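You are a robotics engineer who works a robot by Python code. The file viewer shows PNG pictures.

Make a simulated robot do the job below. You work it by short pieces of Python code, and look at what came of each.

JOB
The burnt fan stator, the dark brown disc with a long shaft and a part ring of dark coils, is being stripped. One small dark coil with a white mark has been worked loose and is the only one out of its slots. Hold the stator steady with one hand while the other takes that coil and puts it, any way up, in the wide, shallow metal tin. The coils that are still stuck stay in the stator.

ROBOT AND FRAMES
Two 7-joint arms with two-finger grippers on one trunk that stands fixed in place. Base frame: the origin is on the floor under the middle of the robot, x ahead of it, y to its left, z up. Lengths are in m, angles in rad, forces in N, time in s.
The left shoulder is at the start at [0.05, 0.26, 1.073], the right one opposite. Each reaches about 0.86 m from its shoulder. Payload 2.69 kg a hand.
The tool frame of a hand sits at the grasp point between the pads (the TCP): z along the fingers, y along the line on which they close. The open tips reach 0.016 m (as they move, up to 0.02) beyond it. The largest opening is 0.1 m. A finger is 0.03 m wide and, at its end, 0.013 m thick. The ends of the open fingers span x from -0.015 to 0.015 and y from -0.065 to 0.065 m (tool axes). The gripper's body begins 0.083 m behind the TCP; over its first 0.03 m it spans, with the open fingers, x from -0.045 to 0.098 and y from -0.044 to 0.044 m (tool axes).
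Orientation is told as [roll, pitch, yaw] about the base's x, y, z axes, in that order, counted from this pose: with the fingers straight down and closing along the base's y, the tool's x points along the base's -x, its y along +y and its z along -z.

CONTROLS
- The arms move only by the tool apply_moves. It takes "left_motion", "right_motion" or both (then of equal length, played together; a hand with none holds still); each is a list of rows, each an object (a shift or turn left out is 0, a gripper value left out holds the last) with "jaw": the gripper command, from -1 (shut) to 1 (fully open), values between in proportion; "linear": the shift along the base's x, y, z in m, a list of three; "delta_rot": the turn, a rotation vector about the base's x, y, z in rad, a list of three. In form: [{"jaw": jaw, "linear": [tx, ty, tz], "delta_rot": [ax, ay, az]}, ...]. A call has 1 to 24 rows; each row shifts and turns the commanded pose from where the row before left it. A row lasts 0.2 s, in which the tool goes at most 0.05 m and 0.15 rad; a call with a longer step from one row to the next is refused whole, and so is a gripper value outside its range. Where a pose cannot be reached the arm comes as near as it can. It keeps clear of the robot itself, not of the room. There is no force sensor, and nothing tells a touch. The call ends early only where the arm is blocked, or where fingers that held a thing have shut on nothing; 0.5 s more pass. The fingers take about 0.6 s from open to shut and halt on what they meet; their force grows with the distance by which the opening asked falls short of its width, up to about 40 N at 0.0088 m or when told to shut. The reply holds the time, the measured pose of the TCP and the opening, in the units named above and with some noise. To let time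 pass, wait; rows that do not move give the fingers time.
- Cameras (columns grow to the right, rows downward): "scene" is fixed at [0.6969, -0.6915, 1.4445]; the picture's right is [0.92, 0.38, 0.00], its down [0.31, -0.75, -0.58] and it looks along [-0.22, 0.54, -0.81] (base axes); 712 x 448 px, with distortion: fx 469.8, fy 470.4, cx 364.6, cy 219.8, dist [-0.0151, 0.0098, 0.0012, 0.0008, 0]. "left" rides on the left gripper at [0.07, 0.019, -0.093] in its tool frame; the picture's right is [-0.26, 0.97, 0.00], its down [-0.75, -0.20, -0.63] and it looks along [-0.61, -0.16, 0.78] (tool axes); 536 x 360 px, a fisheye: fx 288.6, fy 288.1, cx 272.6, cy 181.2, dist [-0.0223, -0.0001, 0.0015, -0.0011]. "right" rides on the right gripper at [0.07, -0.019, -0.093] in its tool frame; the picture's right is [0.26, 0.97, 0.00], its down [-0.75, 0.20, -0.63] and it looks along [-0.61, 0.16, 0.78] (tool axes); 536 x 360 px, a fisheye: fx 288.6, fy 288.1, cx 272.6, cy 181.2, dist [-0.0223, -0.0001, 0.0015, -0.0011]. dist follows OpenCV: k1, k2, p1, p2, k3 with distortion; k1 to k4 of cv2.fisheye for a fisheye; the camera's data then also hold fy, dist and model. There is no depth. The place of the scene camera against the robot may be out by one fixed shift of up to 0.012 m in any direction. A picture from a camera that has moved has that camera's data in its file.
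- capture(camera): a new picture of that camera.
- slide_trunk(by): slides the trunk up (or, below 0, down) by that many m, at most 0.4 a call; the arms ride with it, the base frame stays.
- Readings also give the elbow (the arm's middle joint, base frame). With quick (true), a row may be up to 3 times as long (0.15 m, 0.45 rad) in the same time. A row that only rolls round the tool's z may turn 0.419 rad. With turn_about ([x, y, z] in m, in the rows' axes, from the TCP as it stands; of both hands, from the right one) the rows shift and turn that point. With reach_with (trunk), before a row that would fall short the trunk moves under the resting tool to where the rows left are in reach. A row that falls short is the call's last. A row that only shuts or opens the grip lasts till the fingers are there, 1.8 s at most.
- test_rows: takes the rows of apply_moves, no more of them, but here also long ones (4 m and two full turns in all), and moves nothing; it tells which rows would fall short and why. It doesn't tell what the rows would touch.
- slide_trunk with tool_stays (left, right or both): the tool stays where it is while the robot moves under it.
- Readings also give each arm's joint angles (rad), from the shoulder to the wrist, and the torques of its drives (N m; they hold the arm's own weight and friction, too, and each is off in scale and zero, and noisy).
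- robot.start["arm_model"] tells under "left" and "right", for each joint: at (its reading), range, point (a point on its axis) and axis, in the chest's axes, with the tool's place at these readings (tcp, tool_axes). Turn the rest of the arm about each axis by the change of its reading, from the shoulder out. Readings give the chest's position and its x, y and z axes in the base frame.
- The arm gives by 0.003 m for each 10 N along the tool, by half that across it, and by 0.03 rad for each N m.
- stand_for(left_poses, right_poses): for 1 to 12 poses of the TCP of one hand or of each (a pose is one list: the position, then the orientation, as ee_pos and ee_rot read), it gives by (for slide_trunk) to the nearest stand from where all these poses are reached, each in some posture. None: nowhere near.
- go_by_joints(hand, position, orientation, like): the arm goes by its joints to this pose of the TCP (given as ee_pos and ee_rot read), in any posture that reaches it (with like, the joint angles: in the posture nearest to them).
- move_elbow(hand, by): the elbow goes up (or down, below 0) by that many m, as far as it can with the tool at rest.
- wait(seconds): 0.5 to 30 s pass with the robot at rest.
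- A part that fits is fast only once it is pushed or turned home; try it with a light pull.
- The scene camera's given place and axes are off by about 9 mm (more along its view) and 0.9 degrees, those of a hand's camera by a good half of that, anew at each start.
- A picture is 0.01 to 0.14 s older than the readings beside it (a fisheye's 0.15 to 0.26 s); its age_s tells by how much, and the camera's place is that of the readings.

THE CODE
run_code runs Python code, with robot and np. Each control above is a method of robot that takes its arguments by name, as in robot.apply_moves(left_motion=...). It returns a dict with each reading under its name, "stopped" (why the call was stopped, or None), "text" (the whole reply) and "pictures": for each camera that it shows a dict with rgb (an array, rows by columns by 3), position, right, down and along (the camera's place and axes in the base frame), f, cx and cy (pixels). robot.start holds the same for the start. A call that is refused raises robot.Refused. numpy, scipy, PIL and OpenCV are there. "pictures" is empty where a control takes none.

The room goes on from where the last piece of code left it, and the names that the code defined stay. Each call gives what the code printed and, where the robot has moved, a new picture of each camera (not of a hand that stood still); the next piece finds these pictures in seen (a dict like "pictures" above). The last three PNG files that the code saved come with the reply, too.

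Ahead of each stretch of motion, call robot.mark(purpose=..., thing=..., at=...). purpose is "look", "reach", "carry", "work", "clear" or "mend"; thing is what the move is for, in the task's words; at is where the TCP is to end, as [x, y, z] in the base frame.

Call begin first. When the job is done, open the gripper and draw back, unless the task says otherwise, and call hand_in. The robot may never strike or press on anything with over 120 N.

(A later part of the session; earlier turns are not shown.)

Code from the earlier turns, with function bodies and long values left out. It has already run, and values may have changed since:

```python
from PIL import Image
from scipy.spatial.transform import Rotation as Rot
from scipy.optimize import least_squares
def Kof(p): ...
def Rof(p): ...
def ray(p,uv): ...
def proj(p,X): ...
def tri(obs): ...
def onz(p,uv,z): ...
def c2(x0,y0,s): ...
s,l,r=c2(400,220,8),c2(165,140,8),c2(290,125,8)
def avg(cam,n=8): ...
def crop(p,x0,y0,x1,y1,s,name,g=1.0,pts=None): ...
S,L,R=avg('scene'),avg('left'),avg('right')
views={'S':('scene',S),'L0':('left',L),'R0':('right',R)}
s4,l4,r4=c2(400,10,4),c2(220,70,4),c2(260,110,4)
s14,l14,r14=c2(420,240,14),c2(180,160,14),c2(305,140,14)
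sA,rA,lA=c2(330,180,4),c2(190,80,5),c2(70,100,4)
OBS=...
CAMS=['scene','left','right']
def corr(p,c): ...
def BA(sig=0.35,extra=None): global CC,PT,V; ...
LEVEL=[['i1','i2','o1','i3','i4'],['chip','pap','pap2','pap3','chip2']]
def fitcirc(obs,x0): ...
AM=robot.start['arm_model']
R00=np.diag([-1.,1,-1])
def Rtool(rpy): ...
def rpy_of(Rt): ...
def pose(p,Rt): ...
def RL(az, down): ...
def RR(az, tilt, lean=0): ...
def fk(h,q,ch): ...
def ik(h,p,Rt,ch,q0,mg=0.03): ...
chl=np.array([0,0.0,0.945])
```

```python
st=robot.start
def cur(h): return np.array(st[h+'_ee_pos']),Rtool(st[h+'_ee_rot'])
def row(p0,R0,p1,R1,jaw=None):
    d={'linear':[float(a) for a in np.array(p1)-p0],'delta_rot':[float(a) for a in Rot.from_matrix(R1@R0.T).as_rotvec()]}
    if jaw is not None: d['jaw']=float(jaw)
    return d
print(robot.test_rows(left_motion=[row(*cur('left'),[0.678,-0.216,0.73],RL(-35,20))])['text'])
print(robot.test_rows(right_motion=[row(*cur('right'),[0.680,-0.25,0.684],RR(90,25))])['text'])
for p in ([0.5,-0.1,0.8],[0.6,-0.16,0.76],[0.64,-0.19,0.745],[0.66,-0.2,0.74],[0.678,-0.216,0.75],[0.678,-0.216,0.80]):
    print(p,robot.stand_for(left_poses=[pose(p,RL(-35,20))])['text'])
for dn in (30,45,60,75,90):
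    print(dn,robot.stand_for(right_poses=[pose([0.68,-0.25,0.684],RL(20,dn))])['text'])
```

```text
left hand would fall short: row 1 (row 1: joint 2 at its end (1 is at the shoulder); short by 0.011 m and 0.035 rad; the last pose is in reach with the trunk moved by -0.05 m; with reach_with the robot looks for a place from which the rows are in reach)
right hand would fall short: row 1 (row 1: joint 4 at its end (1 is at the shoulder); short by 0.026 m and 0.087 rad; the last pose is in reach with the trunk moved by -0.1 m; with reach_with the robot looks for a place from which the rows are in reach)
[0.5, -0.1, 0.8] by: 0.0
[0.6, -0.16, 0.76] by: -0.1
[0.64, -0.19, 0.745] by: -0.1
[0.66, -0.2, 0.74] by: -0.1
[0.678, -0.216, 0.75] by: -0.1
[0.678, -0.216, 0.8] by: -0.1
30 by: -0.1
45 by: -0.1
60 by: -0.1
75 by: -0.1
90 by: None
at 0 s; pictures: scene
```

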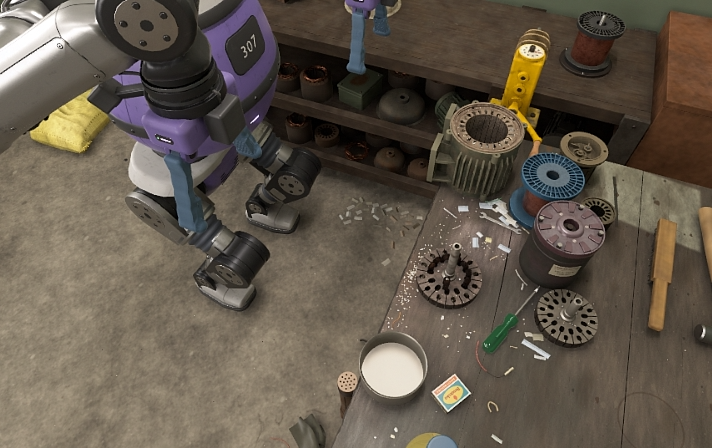

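```python
def boxpts(p,Rt,xr,yr,zr,n=12):
    out=[];rs=[xr,yr,zr]
    for ax in range(3):
        o=[i for i in range(3) if i!=ax]
        for a in rs[o[0]]:
            for b in rs[o[1]]:
                for t in np.linspace(*rs[ax],n):
                    v=np.zeros(3);v[ax]=t;v[o[0]]=a;v[o[1]]=b;out.append(p+Rt@v)
    return np.array(out)
p,Rt=cur('right')
B=np.vstack([boxpts(p,Rt,(-.045,.098),(-.044,.044),(-.113,-.083)),boxpts(p,Rt,(-.015,.015),(-.065,.065),(0.016,0.016))])
crop(S,40,0,320,260,4,'a.png',0.8,proj(V['S'],B))
p,Rt=cur('left')
B=np.vstack([boxpts(p,Rt,(-.045,.098),(-.044,.044),(-.113,-.083)),boxpts(p,Rt,(-.015,.015),(-.065,.065),(0.016,0.016))])
crop(S,310,0,430,100,8,'b.png',0.8,proj(V['S'],B))
# coil model overlay
def coilbox(c,az,Lc,T,H): return boxpts(np.array([c[0],c[1],0.661]),Rot.from_euler('z',az,degrees=True).as_matrix(),(-Lc/2,Lc/2),(-T/2,T/2),(0,H),8)
Bc=coilbox([0.6803,-0.2436],105,0.022,0.010,0.028)
crop(S,430,265,465,305,14,'t1.png',0.6,proj(V['S'],Bc));crop(L,182,175,217,215,14,'t2.png',0.6,proj(V['L0'],Bc));crop(R,310,155,345,195,14,'t3.png',0.6,proj(V['R0'],Bc))
Image.fromarray(np.hstack([np.array(Image.open(f't{i}.png')) for i in (1,2,3)])).save('c.png')
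import os
for i in (1,2,3): os.remove(f't{i}.png')
```

```text
at 0 s; pictures: a.png, b.png, c.png
```

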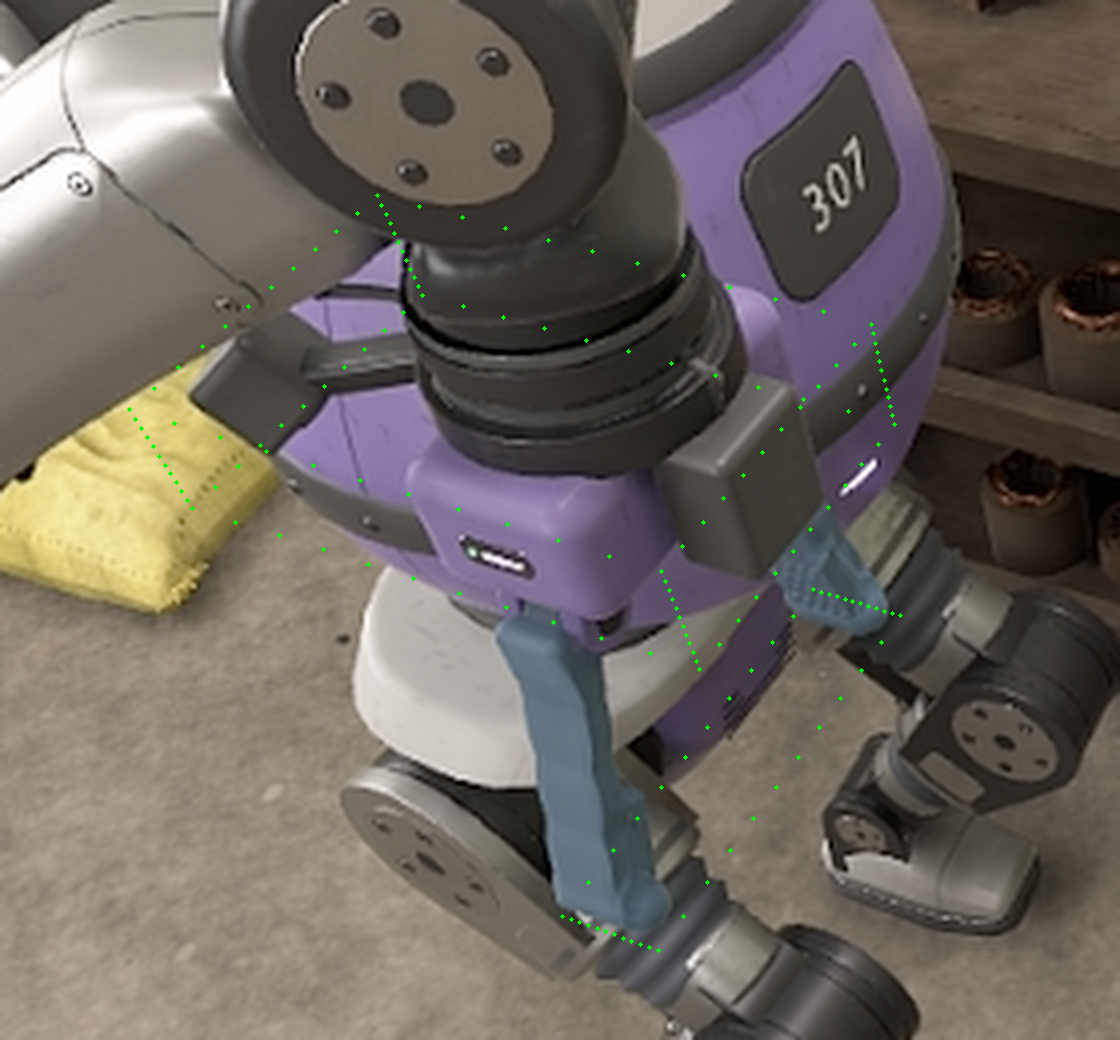

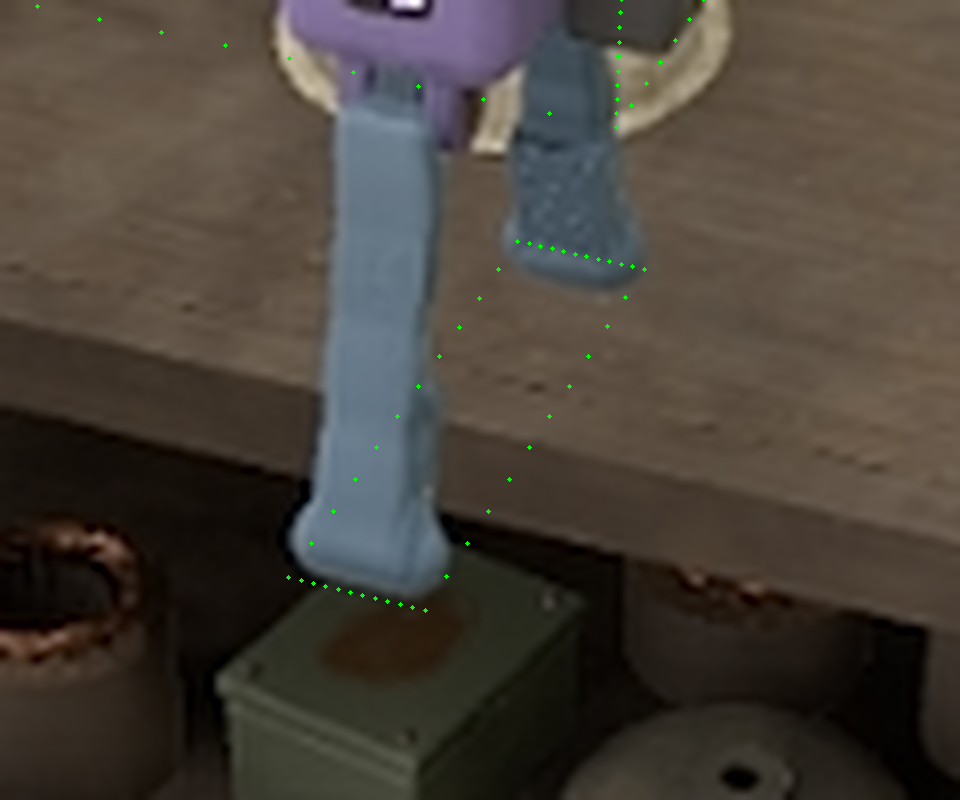

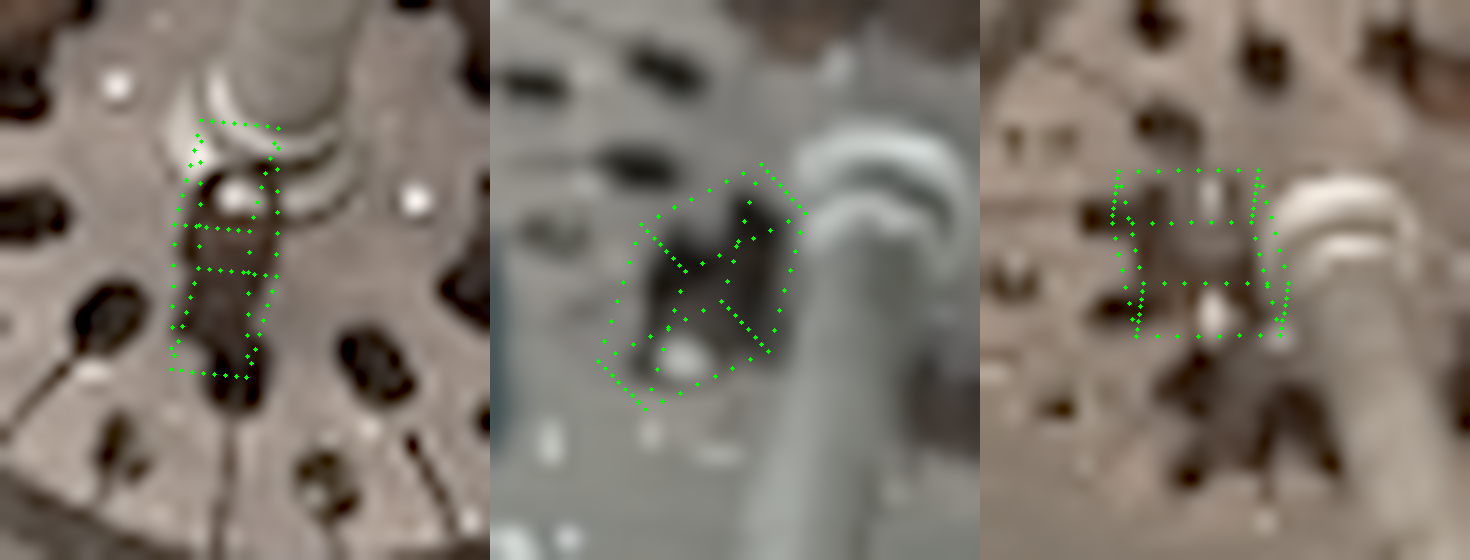

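```python
crop(R,0,60,300,290,4,'a.png',0.8)
crop(L,0,140,200,340,5,'b.png',0.8)
crop(S,180,180,480,448,4,'c.png',0.8)
print(tri([(V['S'],(347,381)),(V['R0'],(282,43)),(V['L0'],(169,73))]))
print([onz(V['S'],uv,0.642) for uv in [(437,190),(378,332),(340,430),(430,440)]])
```

```text
(array([ 0.5207, -0.3685,  0.2759]), [array([0.3, 0.1]), array([0.1, 0.3]), array([-0.3, -0.4])])
[array([ 0.5979, -0.0088,  0.642 ]), array([ 0.5944, -0.3669,  0.642 ]), array([ 0.5966, -0.5436,  0.642 ]), array([ 0.7344, -0.5044,  0.642 ])]
at 0 s; pictures: a.png, b.png, c.png
```

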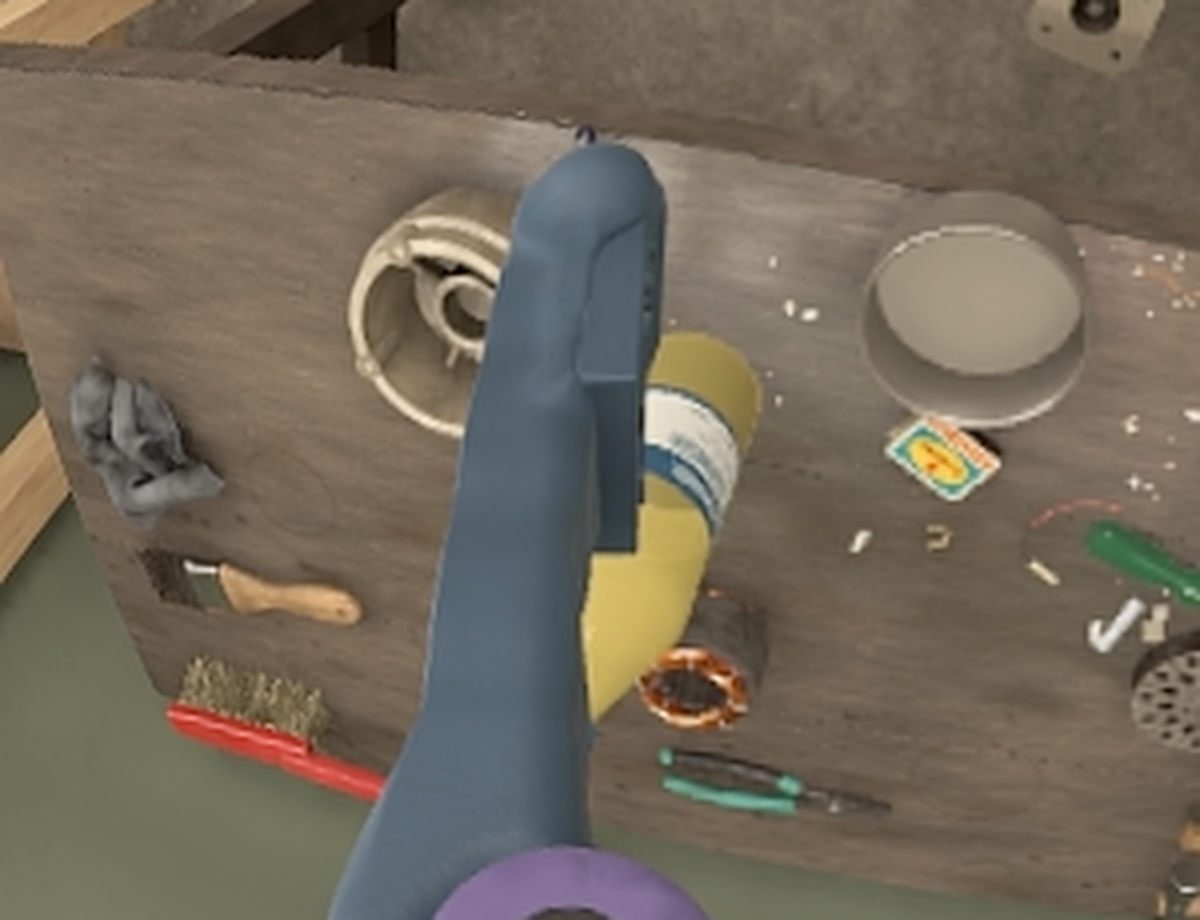

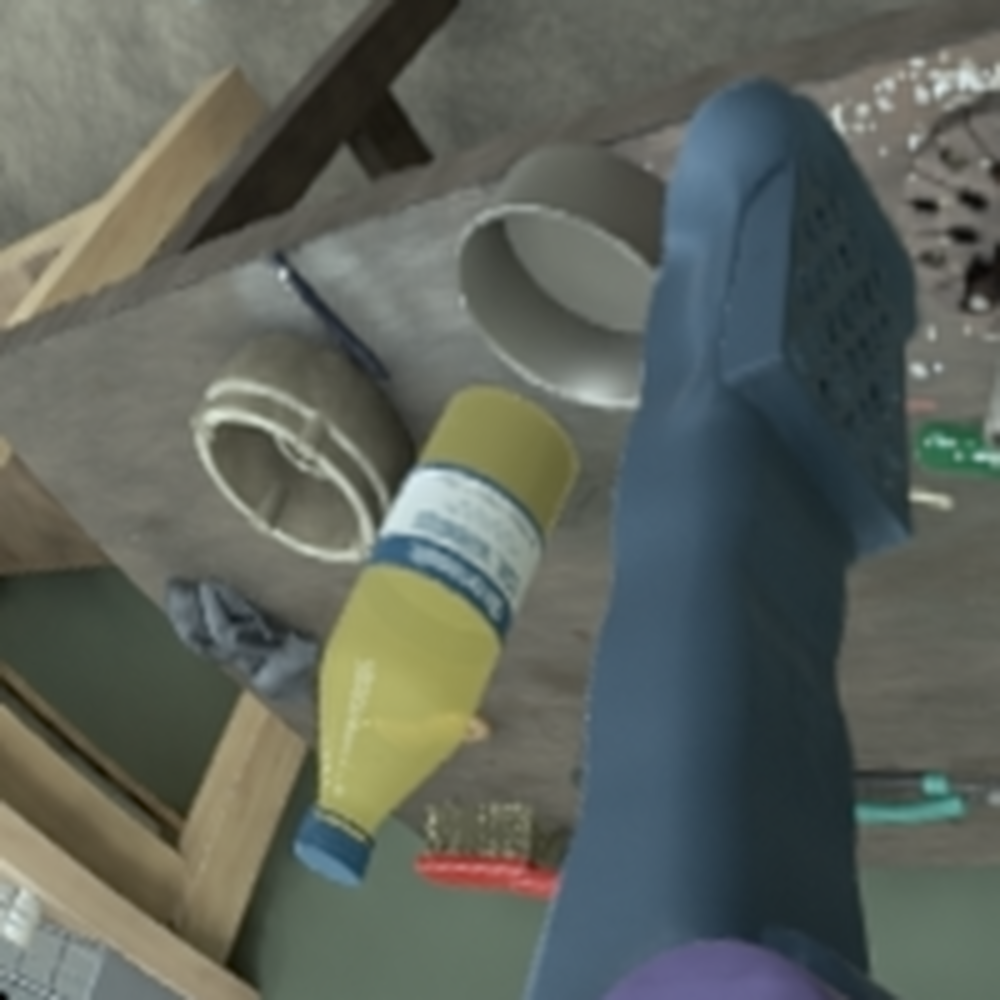

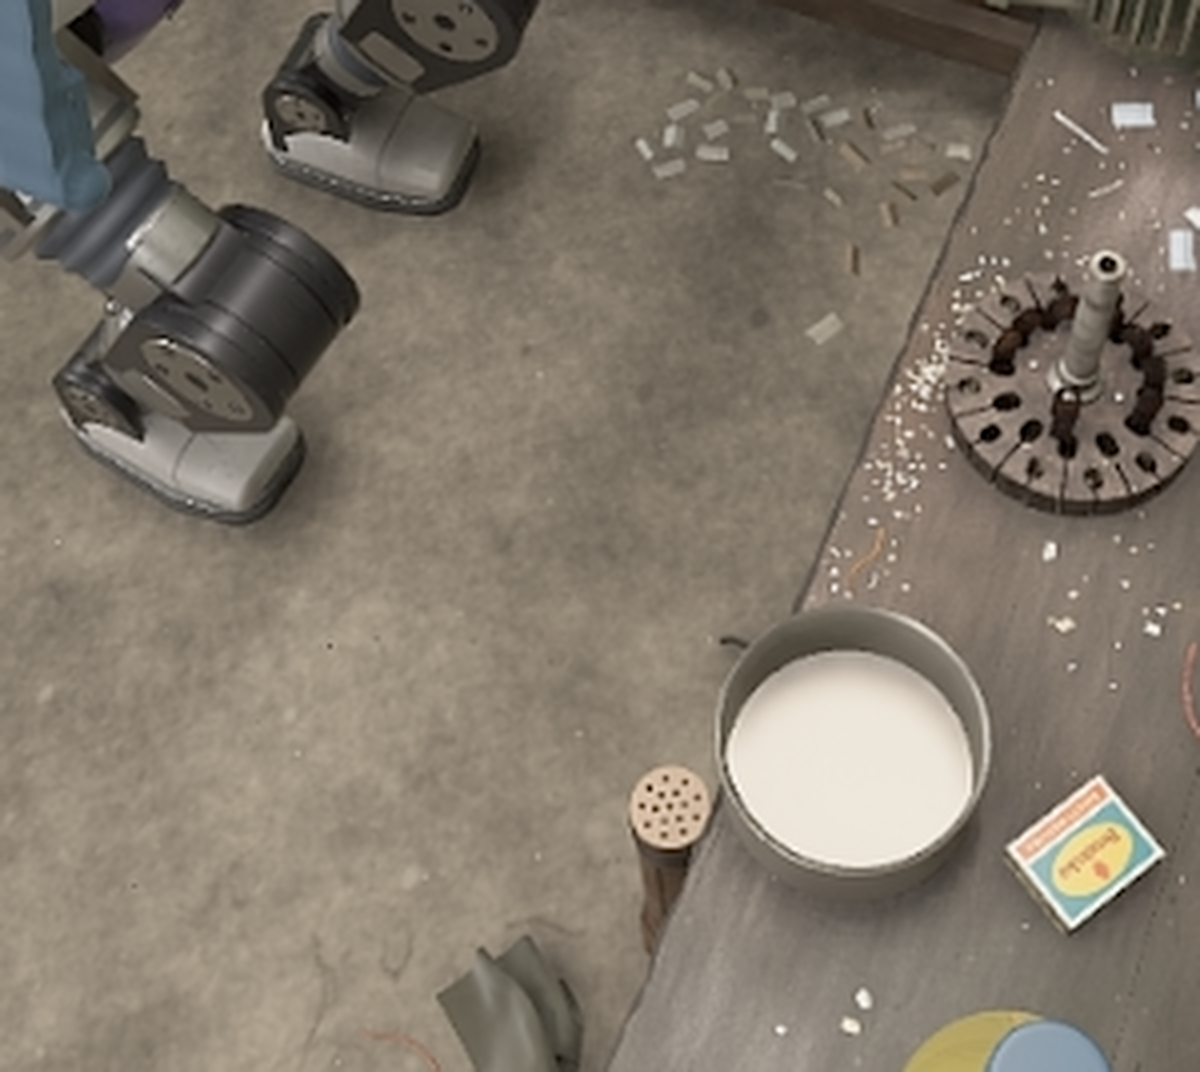

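```python
print('cap',tri([(V['S'],c2(180,180,4)(1047,1075)),(V['L0'],c2(0,140,5)(328,862))]))
robot.mark(purpose='reach',thing='burnt fan stator',at=[0.678,-0.216,0.74])
st=robot.slide_trunk(by=-0.12);print(st['text'])
SH=np.array([0.6804,-0.218,0.74])
RLg=RL(-37,25); uL=np.array([np.cos(np.radians(-37)),np.sin(np.radians(-37)),0])
pLg=SH-0.003*uL; pLpre=SH-0.06*uL+[0,0,0.006]
print(robot.test_rows(left_motion=[row(*cur('left'),pLpre,RLg),row(pLpre,RLg,pLg,RLg)])['text'])
for az,t,ln in [(90,35,0),(86,35,4),(84,35,6),(86,30,4)]:
    Rg=RR(az,t,ln);pg=np.array([0.6803,-0.251,0.688]);pp=pg-0.06*Rg[:,2]
    print(az,t,ln,robot.test_rows(right_motion=[row(*cur('right'),pp,Rg),row(pp,Rg,pg,Rg)])['text'])
    for p_ in (pp,pg): print(ik('right',p_,Rg,np.array(st['chest position']),st['right_joint angles']))
```

```text
cap (array([ 0.7386, -0.5654,  0.9002]), [array([ 1.4, -0.3]), array([-0.6, -0.4])])
time: 2.0
left_ee_pos: [0.4435, -0.0321, 0.8649]
left_ee_rot: [-0.001, 0.001, 0.001]
left_opening: 0.0998
left_joint angles: [1.628, 0.08, -1.29, 1.492, 1.606, -1.861, 1.424]
left_joint torques: [15.43, 1.09, 9.18, -0.38, -0.05, 0.12, -0.06]
left_elbow: [0.3805, 0.2665, 0.9784]
right_ee_pos: [0.4245, -0.4286, 0.9331]
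right_ee_rot: [0.001, -0.001, -0.002]
right_opening: 0.1
right_joint angles: [1.911, 1.227, -1.422, 1.731, -1.367, 2.009, -2.581]
right_joint torques: [10.21, -3.54, 9.21, -0.96, -0.05, -0.05, -0.04]
right_elbow: [0.174, -0.5658, 1.0005]
trunk travel left (down, up): [-0.011, 0.312]
chest position: [-0.0001, -0.0006, 0.9522]
chest axes: [[1.0, 0.0, 0.0], [0.0, 1.0, 0.0], [0.0, 0.0, 1.0]]
every row is in reach
90 35 0 every row is in reach
(array([ 1.4592,  0.375 , -1.3391,  0.3201, -1.1747,  1.5748, -1.6446]), np.float64(3.5029314669438195e-06), np.float64(7.65843060358497e-06))
(array([ 1.3796,  0.3381, -1.3445,  0.3548, -1.1709,  1.4734, -1.6289]), np.float64(2.8809424778899517e-06), np.float64(6.118651078549075e-06))
86 35 4 every row is in reach
(array([ 1.4313,  0.5766, -1.4014,  0.7131, -1.1164,  1.3774, -1.4629]), np.float64(6.779481061565374e-07), np.float64(1.4158656985191653e-06))
(array([ 1.3557,  0.4946, -1.3947,  0.6636, -1.1375,  1.2959, -1.4799]), np.float64(8.038720322479183e-07), np.float64(1.4867001071847603e-06))
84 35 6 every row is in reach
(array([ 1.4251,  0.6396, -1.4203,  0.8322, -1.1112,  1.2933, -1.4072]), np.float64(4.646701963231898e-07), np.float64(1.2048132386702771e-06))
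(array([ 1.3486,  0.5462, -1.4103,  0.7637, -1.1368,  1.2176, -1.4291]), np.float64(5.75162415296871e-07), np.float64(1.2160877264102005e-06))
86 30 4 every row is in reach
(array([ 1.4608,  0.57  , -1.4343,  0.7591, -1.1868,  1.3725, -1.3909]), np.float64(5.942800712556427e-07), np.float64(1.3617496318541357e-06))
(array([ 1.3802,  0.4915, -1.43  ,  0.7022, -1.2079,  1.2905, -1.4115]), np.float64(7.146787373350741e-07), np.float64(1.4129029749040241e-06))
at 2 s; pictures: scene, right, left
```

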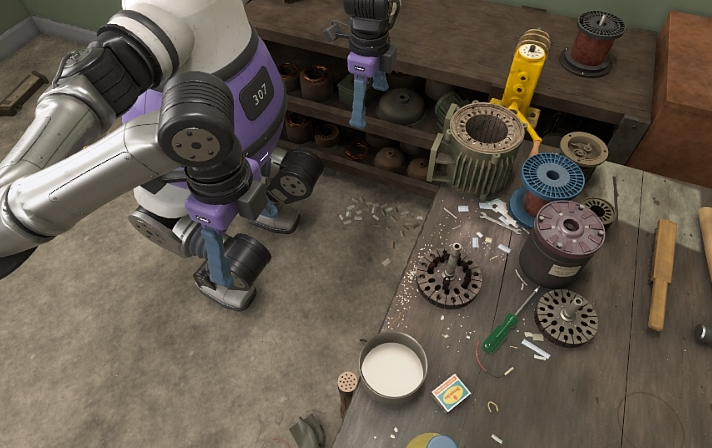

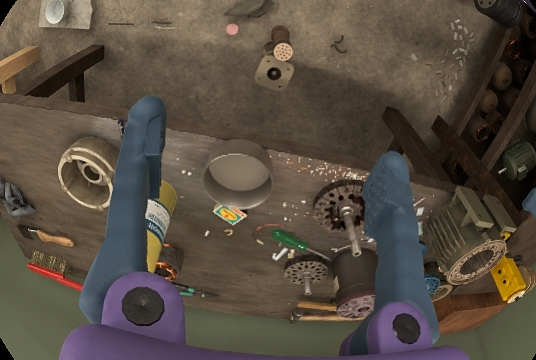

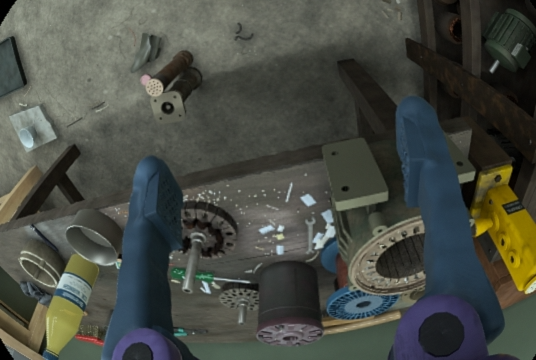

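```python
views['L1']=('left',avg('left',4));views['R1']=('right',avg('right',4))
from scipy.spatial.transform import Slerp
def ease(n,ramp=0.25):
    t=(np.arange(n)+.5)/n;v=np.minimum(1,np.minimum(t,1-t)/ramp);return np.r_[0,np.cumsum(v)/v.sum()]
def bez(C,u):
    C=np.array(C,float)
    while len(C)>1: C=C[:-1]*(1-u)+C[1:]*u
    return C[0]
def path(C,R0,R1,n,j0=None,j1=None,ramp=0.25,rw=(0,1)):
    u=np.clip(ease(n,ramp),0,1);sl=Slerp([0,1],Rot.from_matrix([R0,R1]))
    Ps=[bez(C,a) for a in u];Rs=[sl(float(np.clip((a-rw[0])/(rw[1]-rw[0]),0,1))).as_matrix() for a in u]
    rows=[row(Ps[i],Rs[i],Ps[i+1],Rs[i+1],None if j1 is None else j0+(j1-j0)*u[i+1]) for i in range(n)]
    return rows,Ps,Rs
def mx(rows): return max(np.linalg.norm(r['linear']) for r in rows),max(np.linalg.norm(r['delta_rot']) for r in rows)
RRg=RR(87,33,3);pRg=np.array([0.6803,-0.251,0.688]);pRpre=pRg-0.065*RRg[:,2]
pl,Rl=cur('left');pr,Rr=cur('right')
lrows,LP,LR=path([pl,pLpre-0.09*uL+[0,0,0.02],pLpre],Rl,RLg,16,1,0.0)
rrows,RP,RRs=path([pr,pRpre-0.08*RRg[:,2]+[-0.04,0,0],pRpre],Rr,RRg,16,1,-0.35)
print(mx(lrows),mx(rrows))
dl=min(np.linalg.norm(p-k*Rm[:,2]-PT['foot1']) for p,Rm in zip(LP,LR) for k in (0,0.1,0.205));dr=min(np.linalg.norm((p-0.205*Rm[:,2])[:2]-[0.7386,-0.5654]) for p,Rm in zip(RP,RRs));print(dl,dr)
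t=robot.test_rows(left_motion=lrows,right_motion=rrows)['text'];print(t)
if 'every row' in t and dl>0.1 and dr>0.15:
    robot.mark(purpose='reach',thing='burnt fan stator (left hand) and loose coil (right hand)',at=pLg.tolist())
    st=robot.apply_moves(left_motion=lrows,right_motion=rrows);print(st['text'],pLpre,pRpre,rpy_of(RLg),rpy_of(RRg))
```

```text
(np.float64(0.026854898965825283), np.float64(0.10738773894135462)) (np.float64(0.037179522929539334), np.float64(0.14041391430266048))
0.11503519611754541 0.18338162135894587
every row is in reach
time: 5.7
left_ee_pos: [0.6339, -0.1829, 0.7465]
left_ee_rot: [-0.006, -1.135, -0.643]
left_opening: 0.0488
left_joint angles: [1.361, -0.044, -1.66, 1.201, 0.361, -0.653, 1.23]
left_joint torques: [16.32, -1.31, 9.56, 0.87, -0.59, 0.33, 0.05]
left_elbow: [0.3664, 0.2258, 0.8846]
right_ee_pos: [0.6768, -0.2851, 0.7441]
right_ee_rot: [0.059, 0.581, -1.592]
right_opening: 0.0325
right_joint angles: [1.456, 0.539, -1.41, 0.654, -1.14, 1.426, -1.471]
right_joint torques: [19.0, 1.53, 6.95, 1.22, 0.56, -0.2, -0.04]
right_elbow: [0.3415, -0.4112, 0.9248]
left joints allow a turn about the tool's z of: [5.411, -2.269]
right joints allow a turn about the tool's z of: [4.538, -1.396]
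trunk travel left (down, up): [-0.011, 0.312]
chest position: [-0.0001, -0.0006, 0.9518]
chest axes: [[1.0, 0.0, 0.0], [0.0, 1.0, 0.0], [0.0, 0.0, 1.0]] [ 0.6325 -0.1819  0.746 ] [ 0.6756 -0.2864  0.7423] [ 0.     -1.1345 -0.6458] [ 0.0624  0.5778 -1.5891]
at 6 s; pictures: scene, right, left
```

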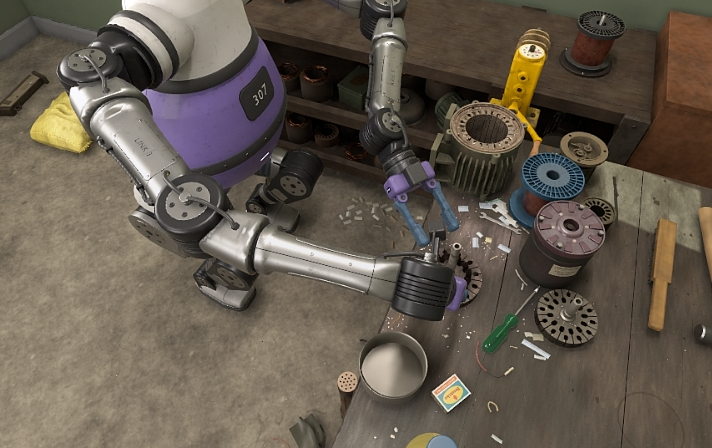

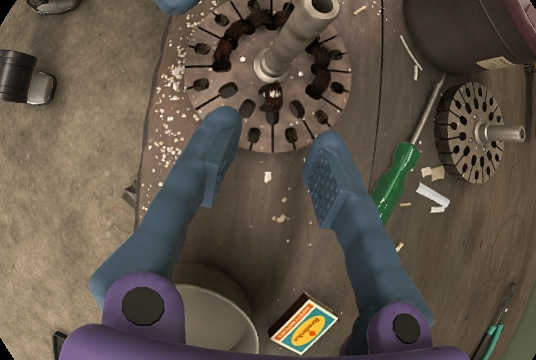

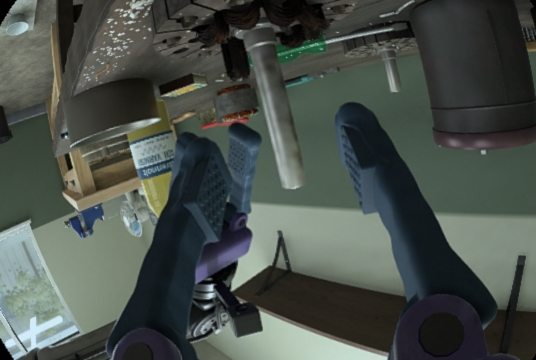

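```python
L2,R2,S2=avg('left',6),avg('right',6),avg('scene',3)
views['L2']=('left',L2);views['R2']=('right',R2)
print(robot.capture(camera='left')['text'])
crop(R2,180,0,360,160,6,'a.png',0.7)
crop(L2,170,0,390,220,5,'b.png',0.55)
crop(L2,200,15,290,95,12,'c.png',0.45)
for n in ('top','mark'):
    print(n,proj(corr(L2,CC['left']),PT[n]),proj(corr(R2,CC['right']),PT[n]))
```

```text
taken
top [[290.6118 183.6422]] [[317.5128   9.5371]]
mark [[235.2524  76.8033]] [[272.0557  96.2296]]
at 6 s; pictures: a.png, b.png, c.png
```

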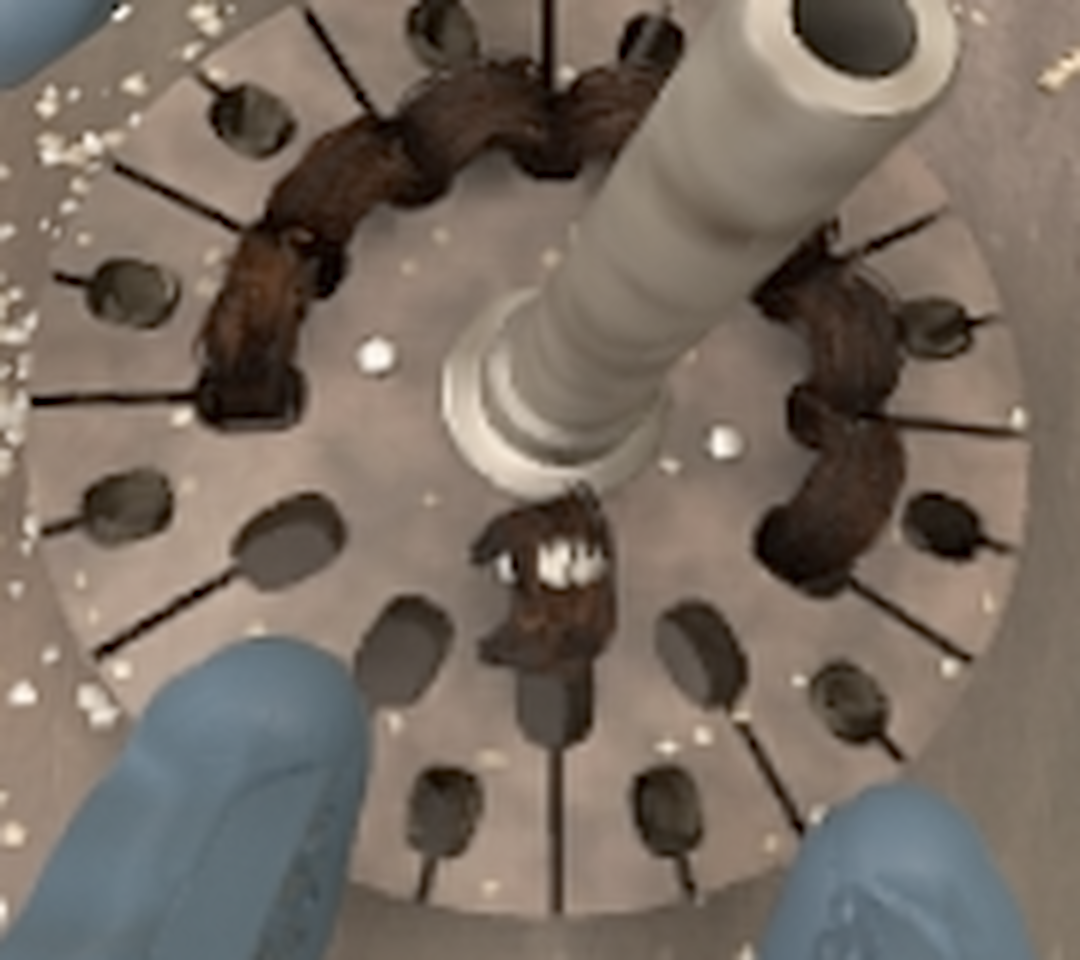

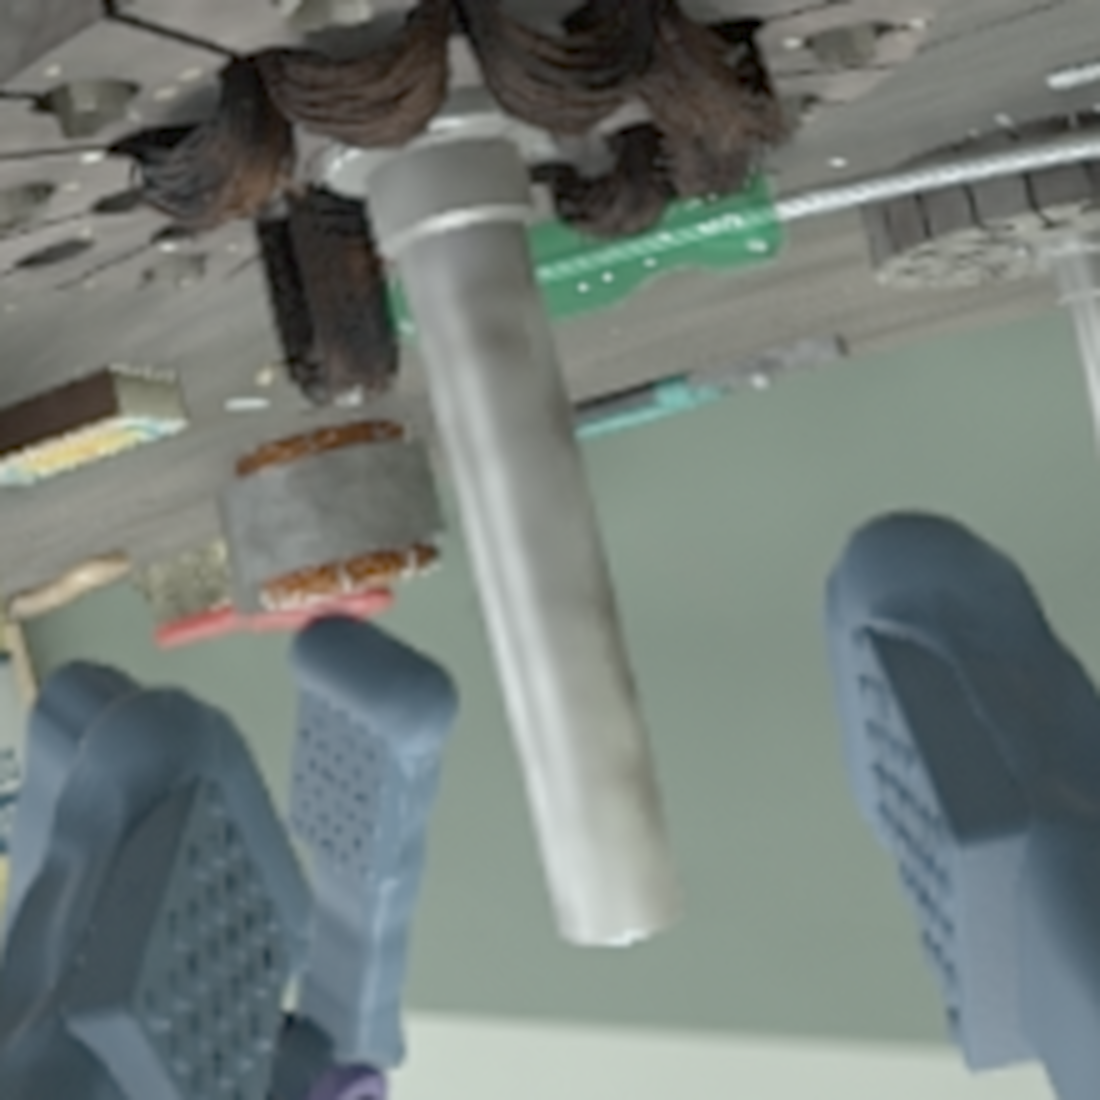

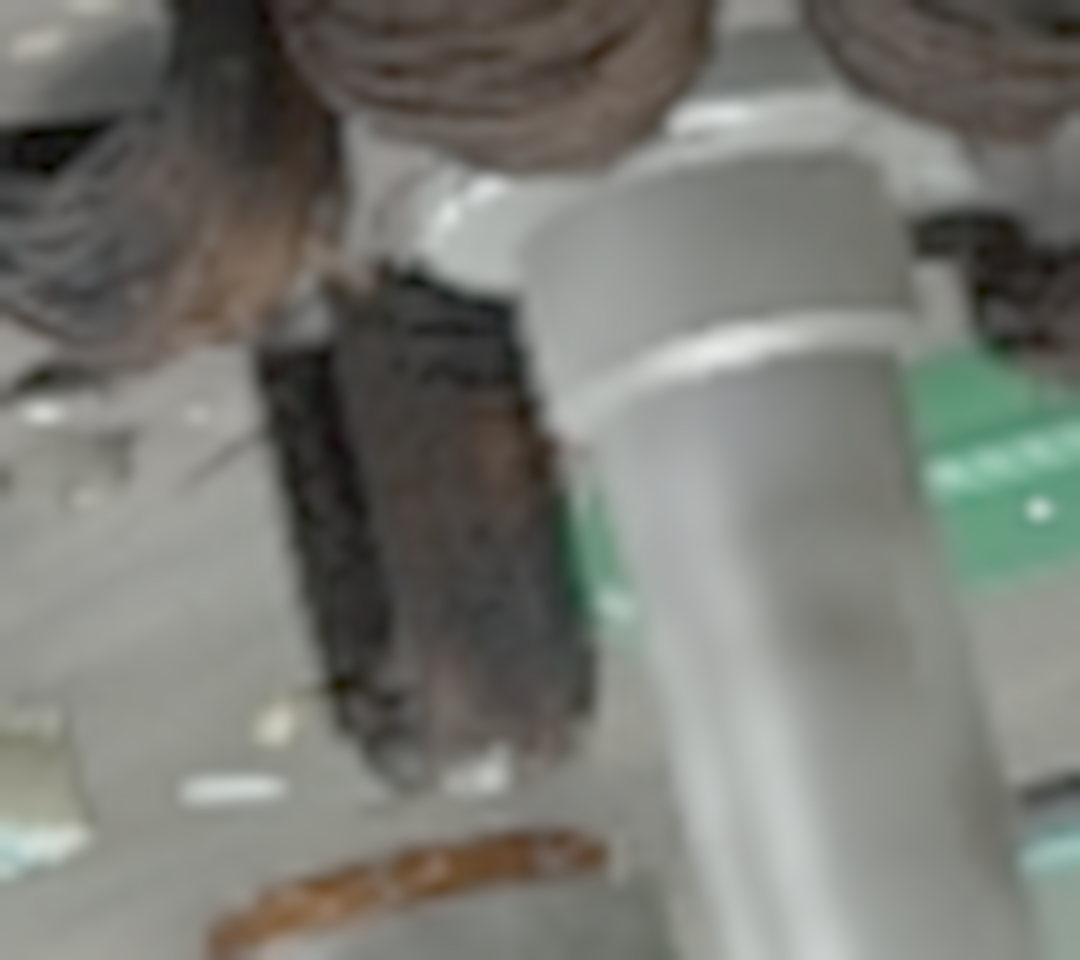

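```python
r6=c2(180,0,6);l5=c2(170,0,5);l12=c2(200,15,12)
OBS['mark']['R2']=r6(568,562);OBS['mark']['L2']=l12(472,775)
OBS['top']['R2']=r6(855,20);OBS['top']['L2']=l5(621,925)
for n,uv in dict(i1=(289,541),i2=(403,651),i3=(555,692),i4=(702,655),riv1=(376,355),riv2=(724,442)).items(): OBS[n]['R2']=r6(*uv)
OBS['o0']={'R2':r6(127,506),'L2':l5(12,203)}
OBS['o11']={'R2':r6(133,293),'L2':l5(86,103)}
LEVEL[0]+=['o0','o11']
crop(R2,240,60,536,360,4,'a.png',0.8)
crop(views['R1'][1],200,130,400,320,6,'b.png',0.8)
crop(views['L1'][1],160,170,380,350,5,'c.png',0.8)
```

```text
at 6 s; pictures: a.png, b.png, c.png
```

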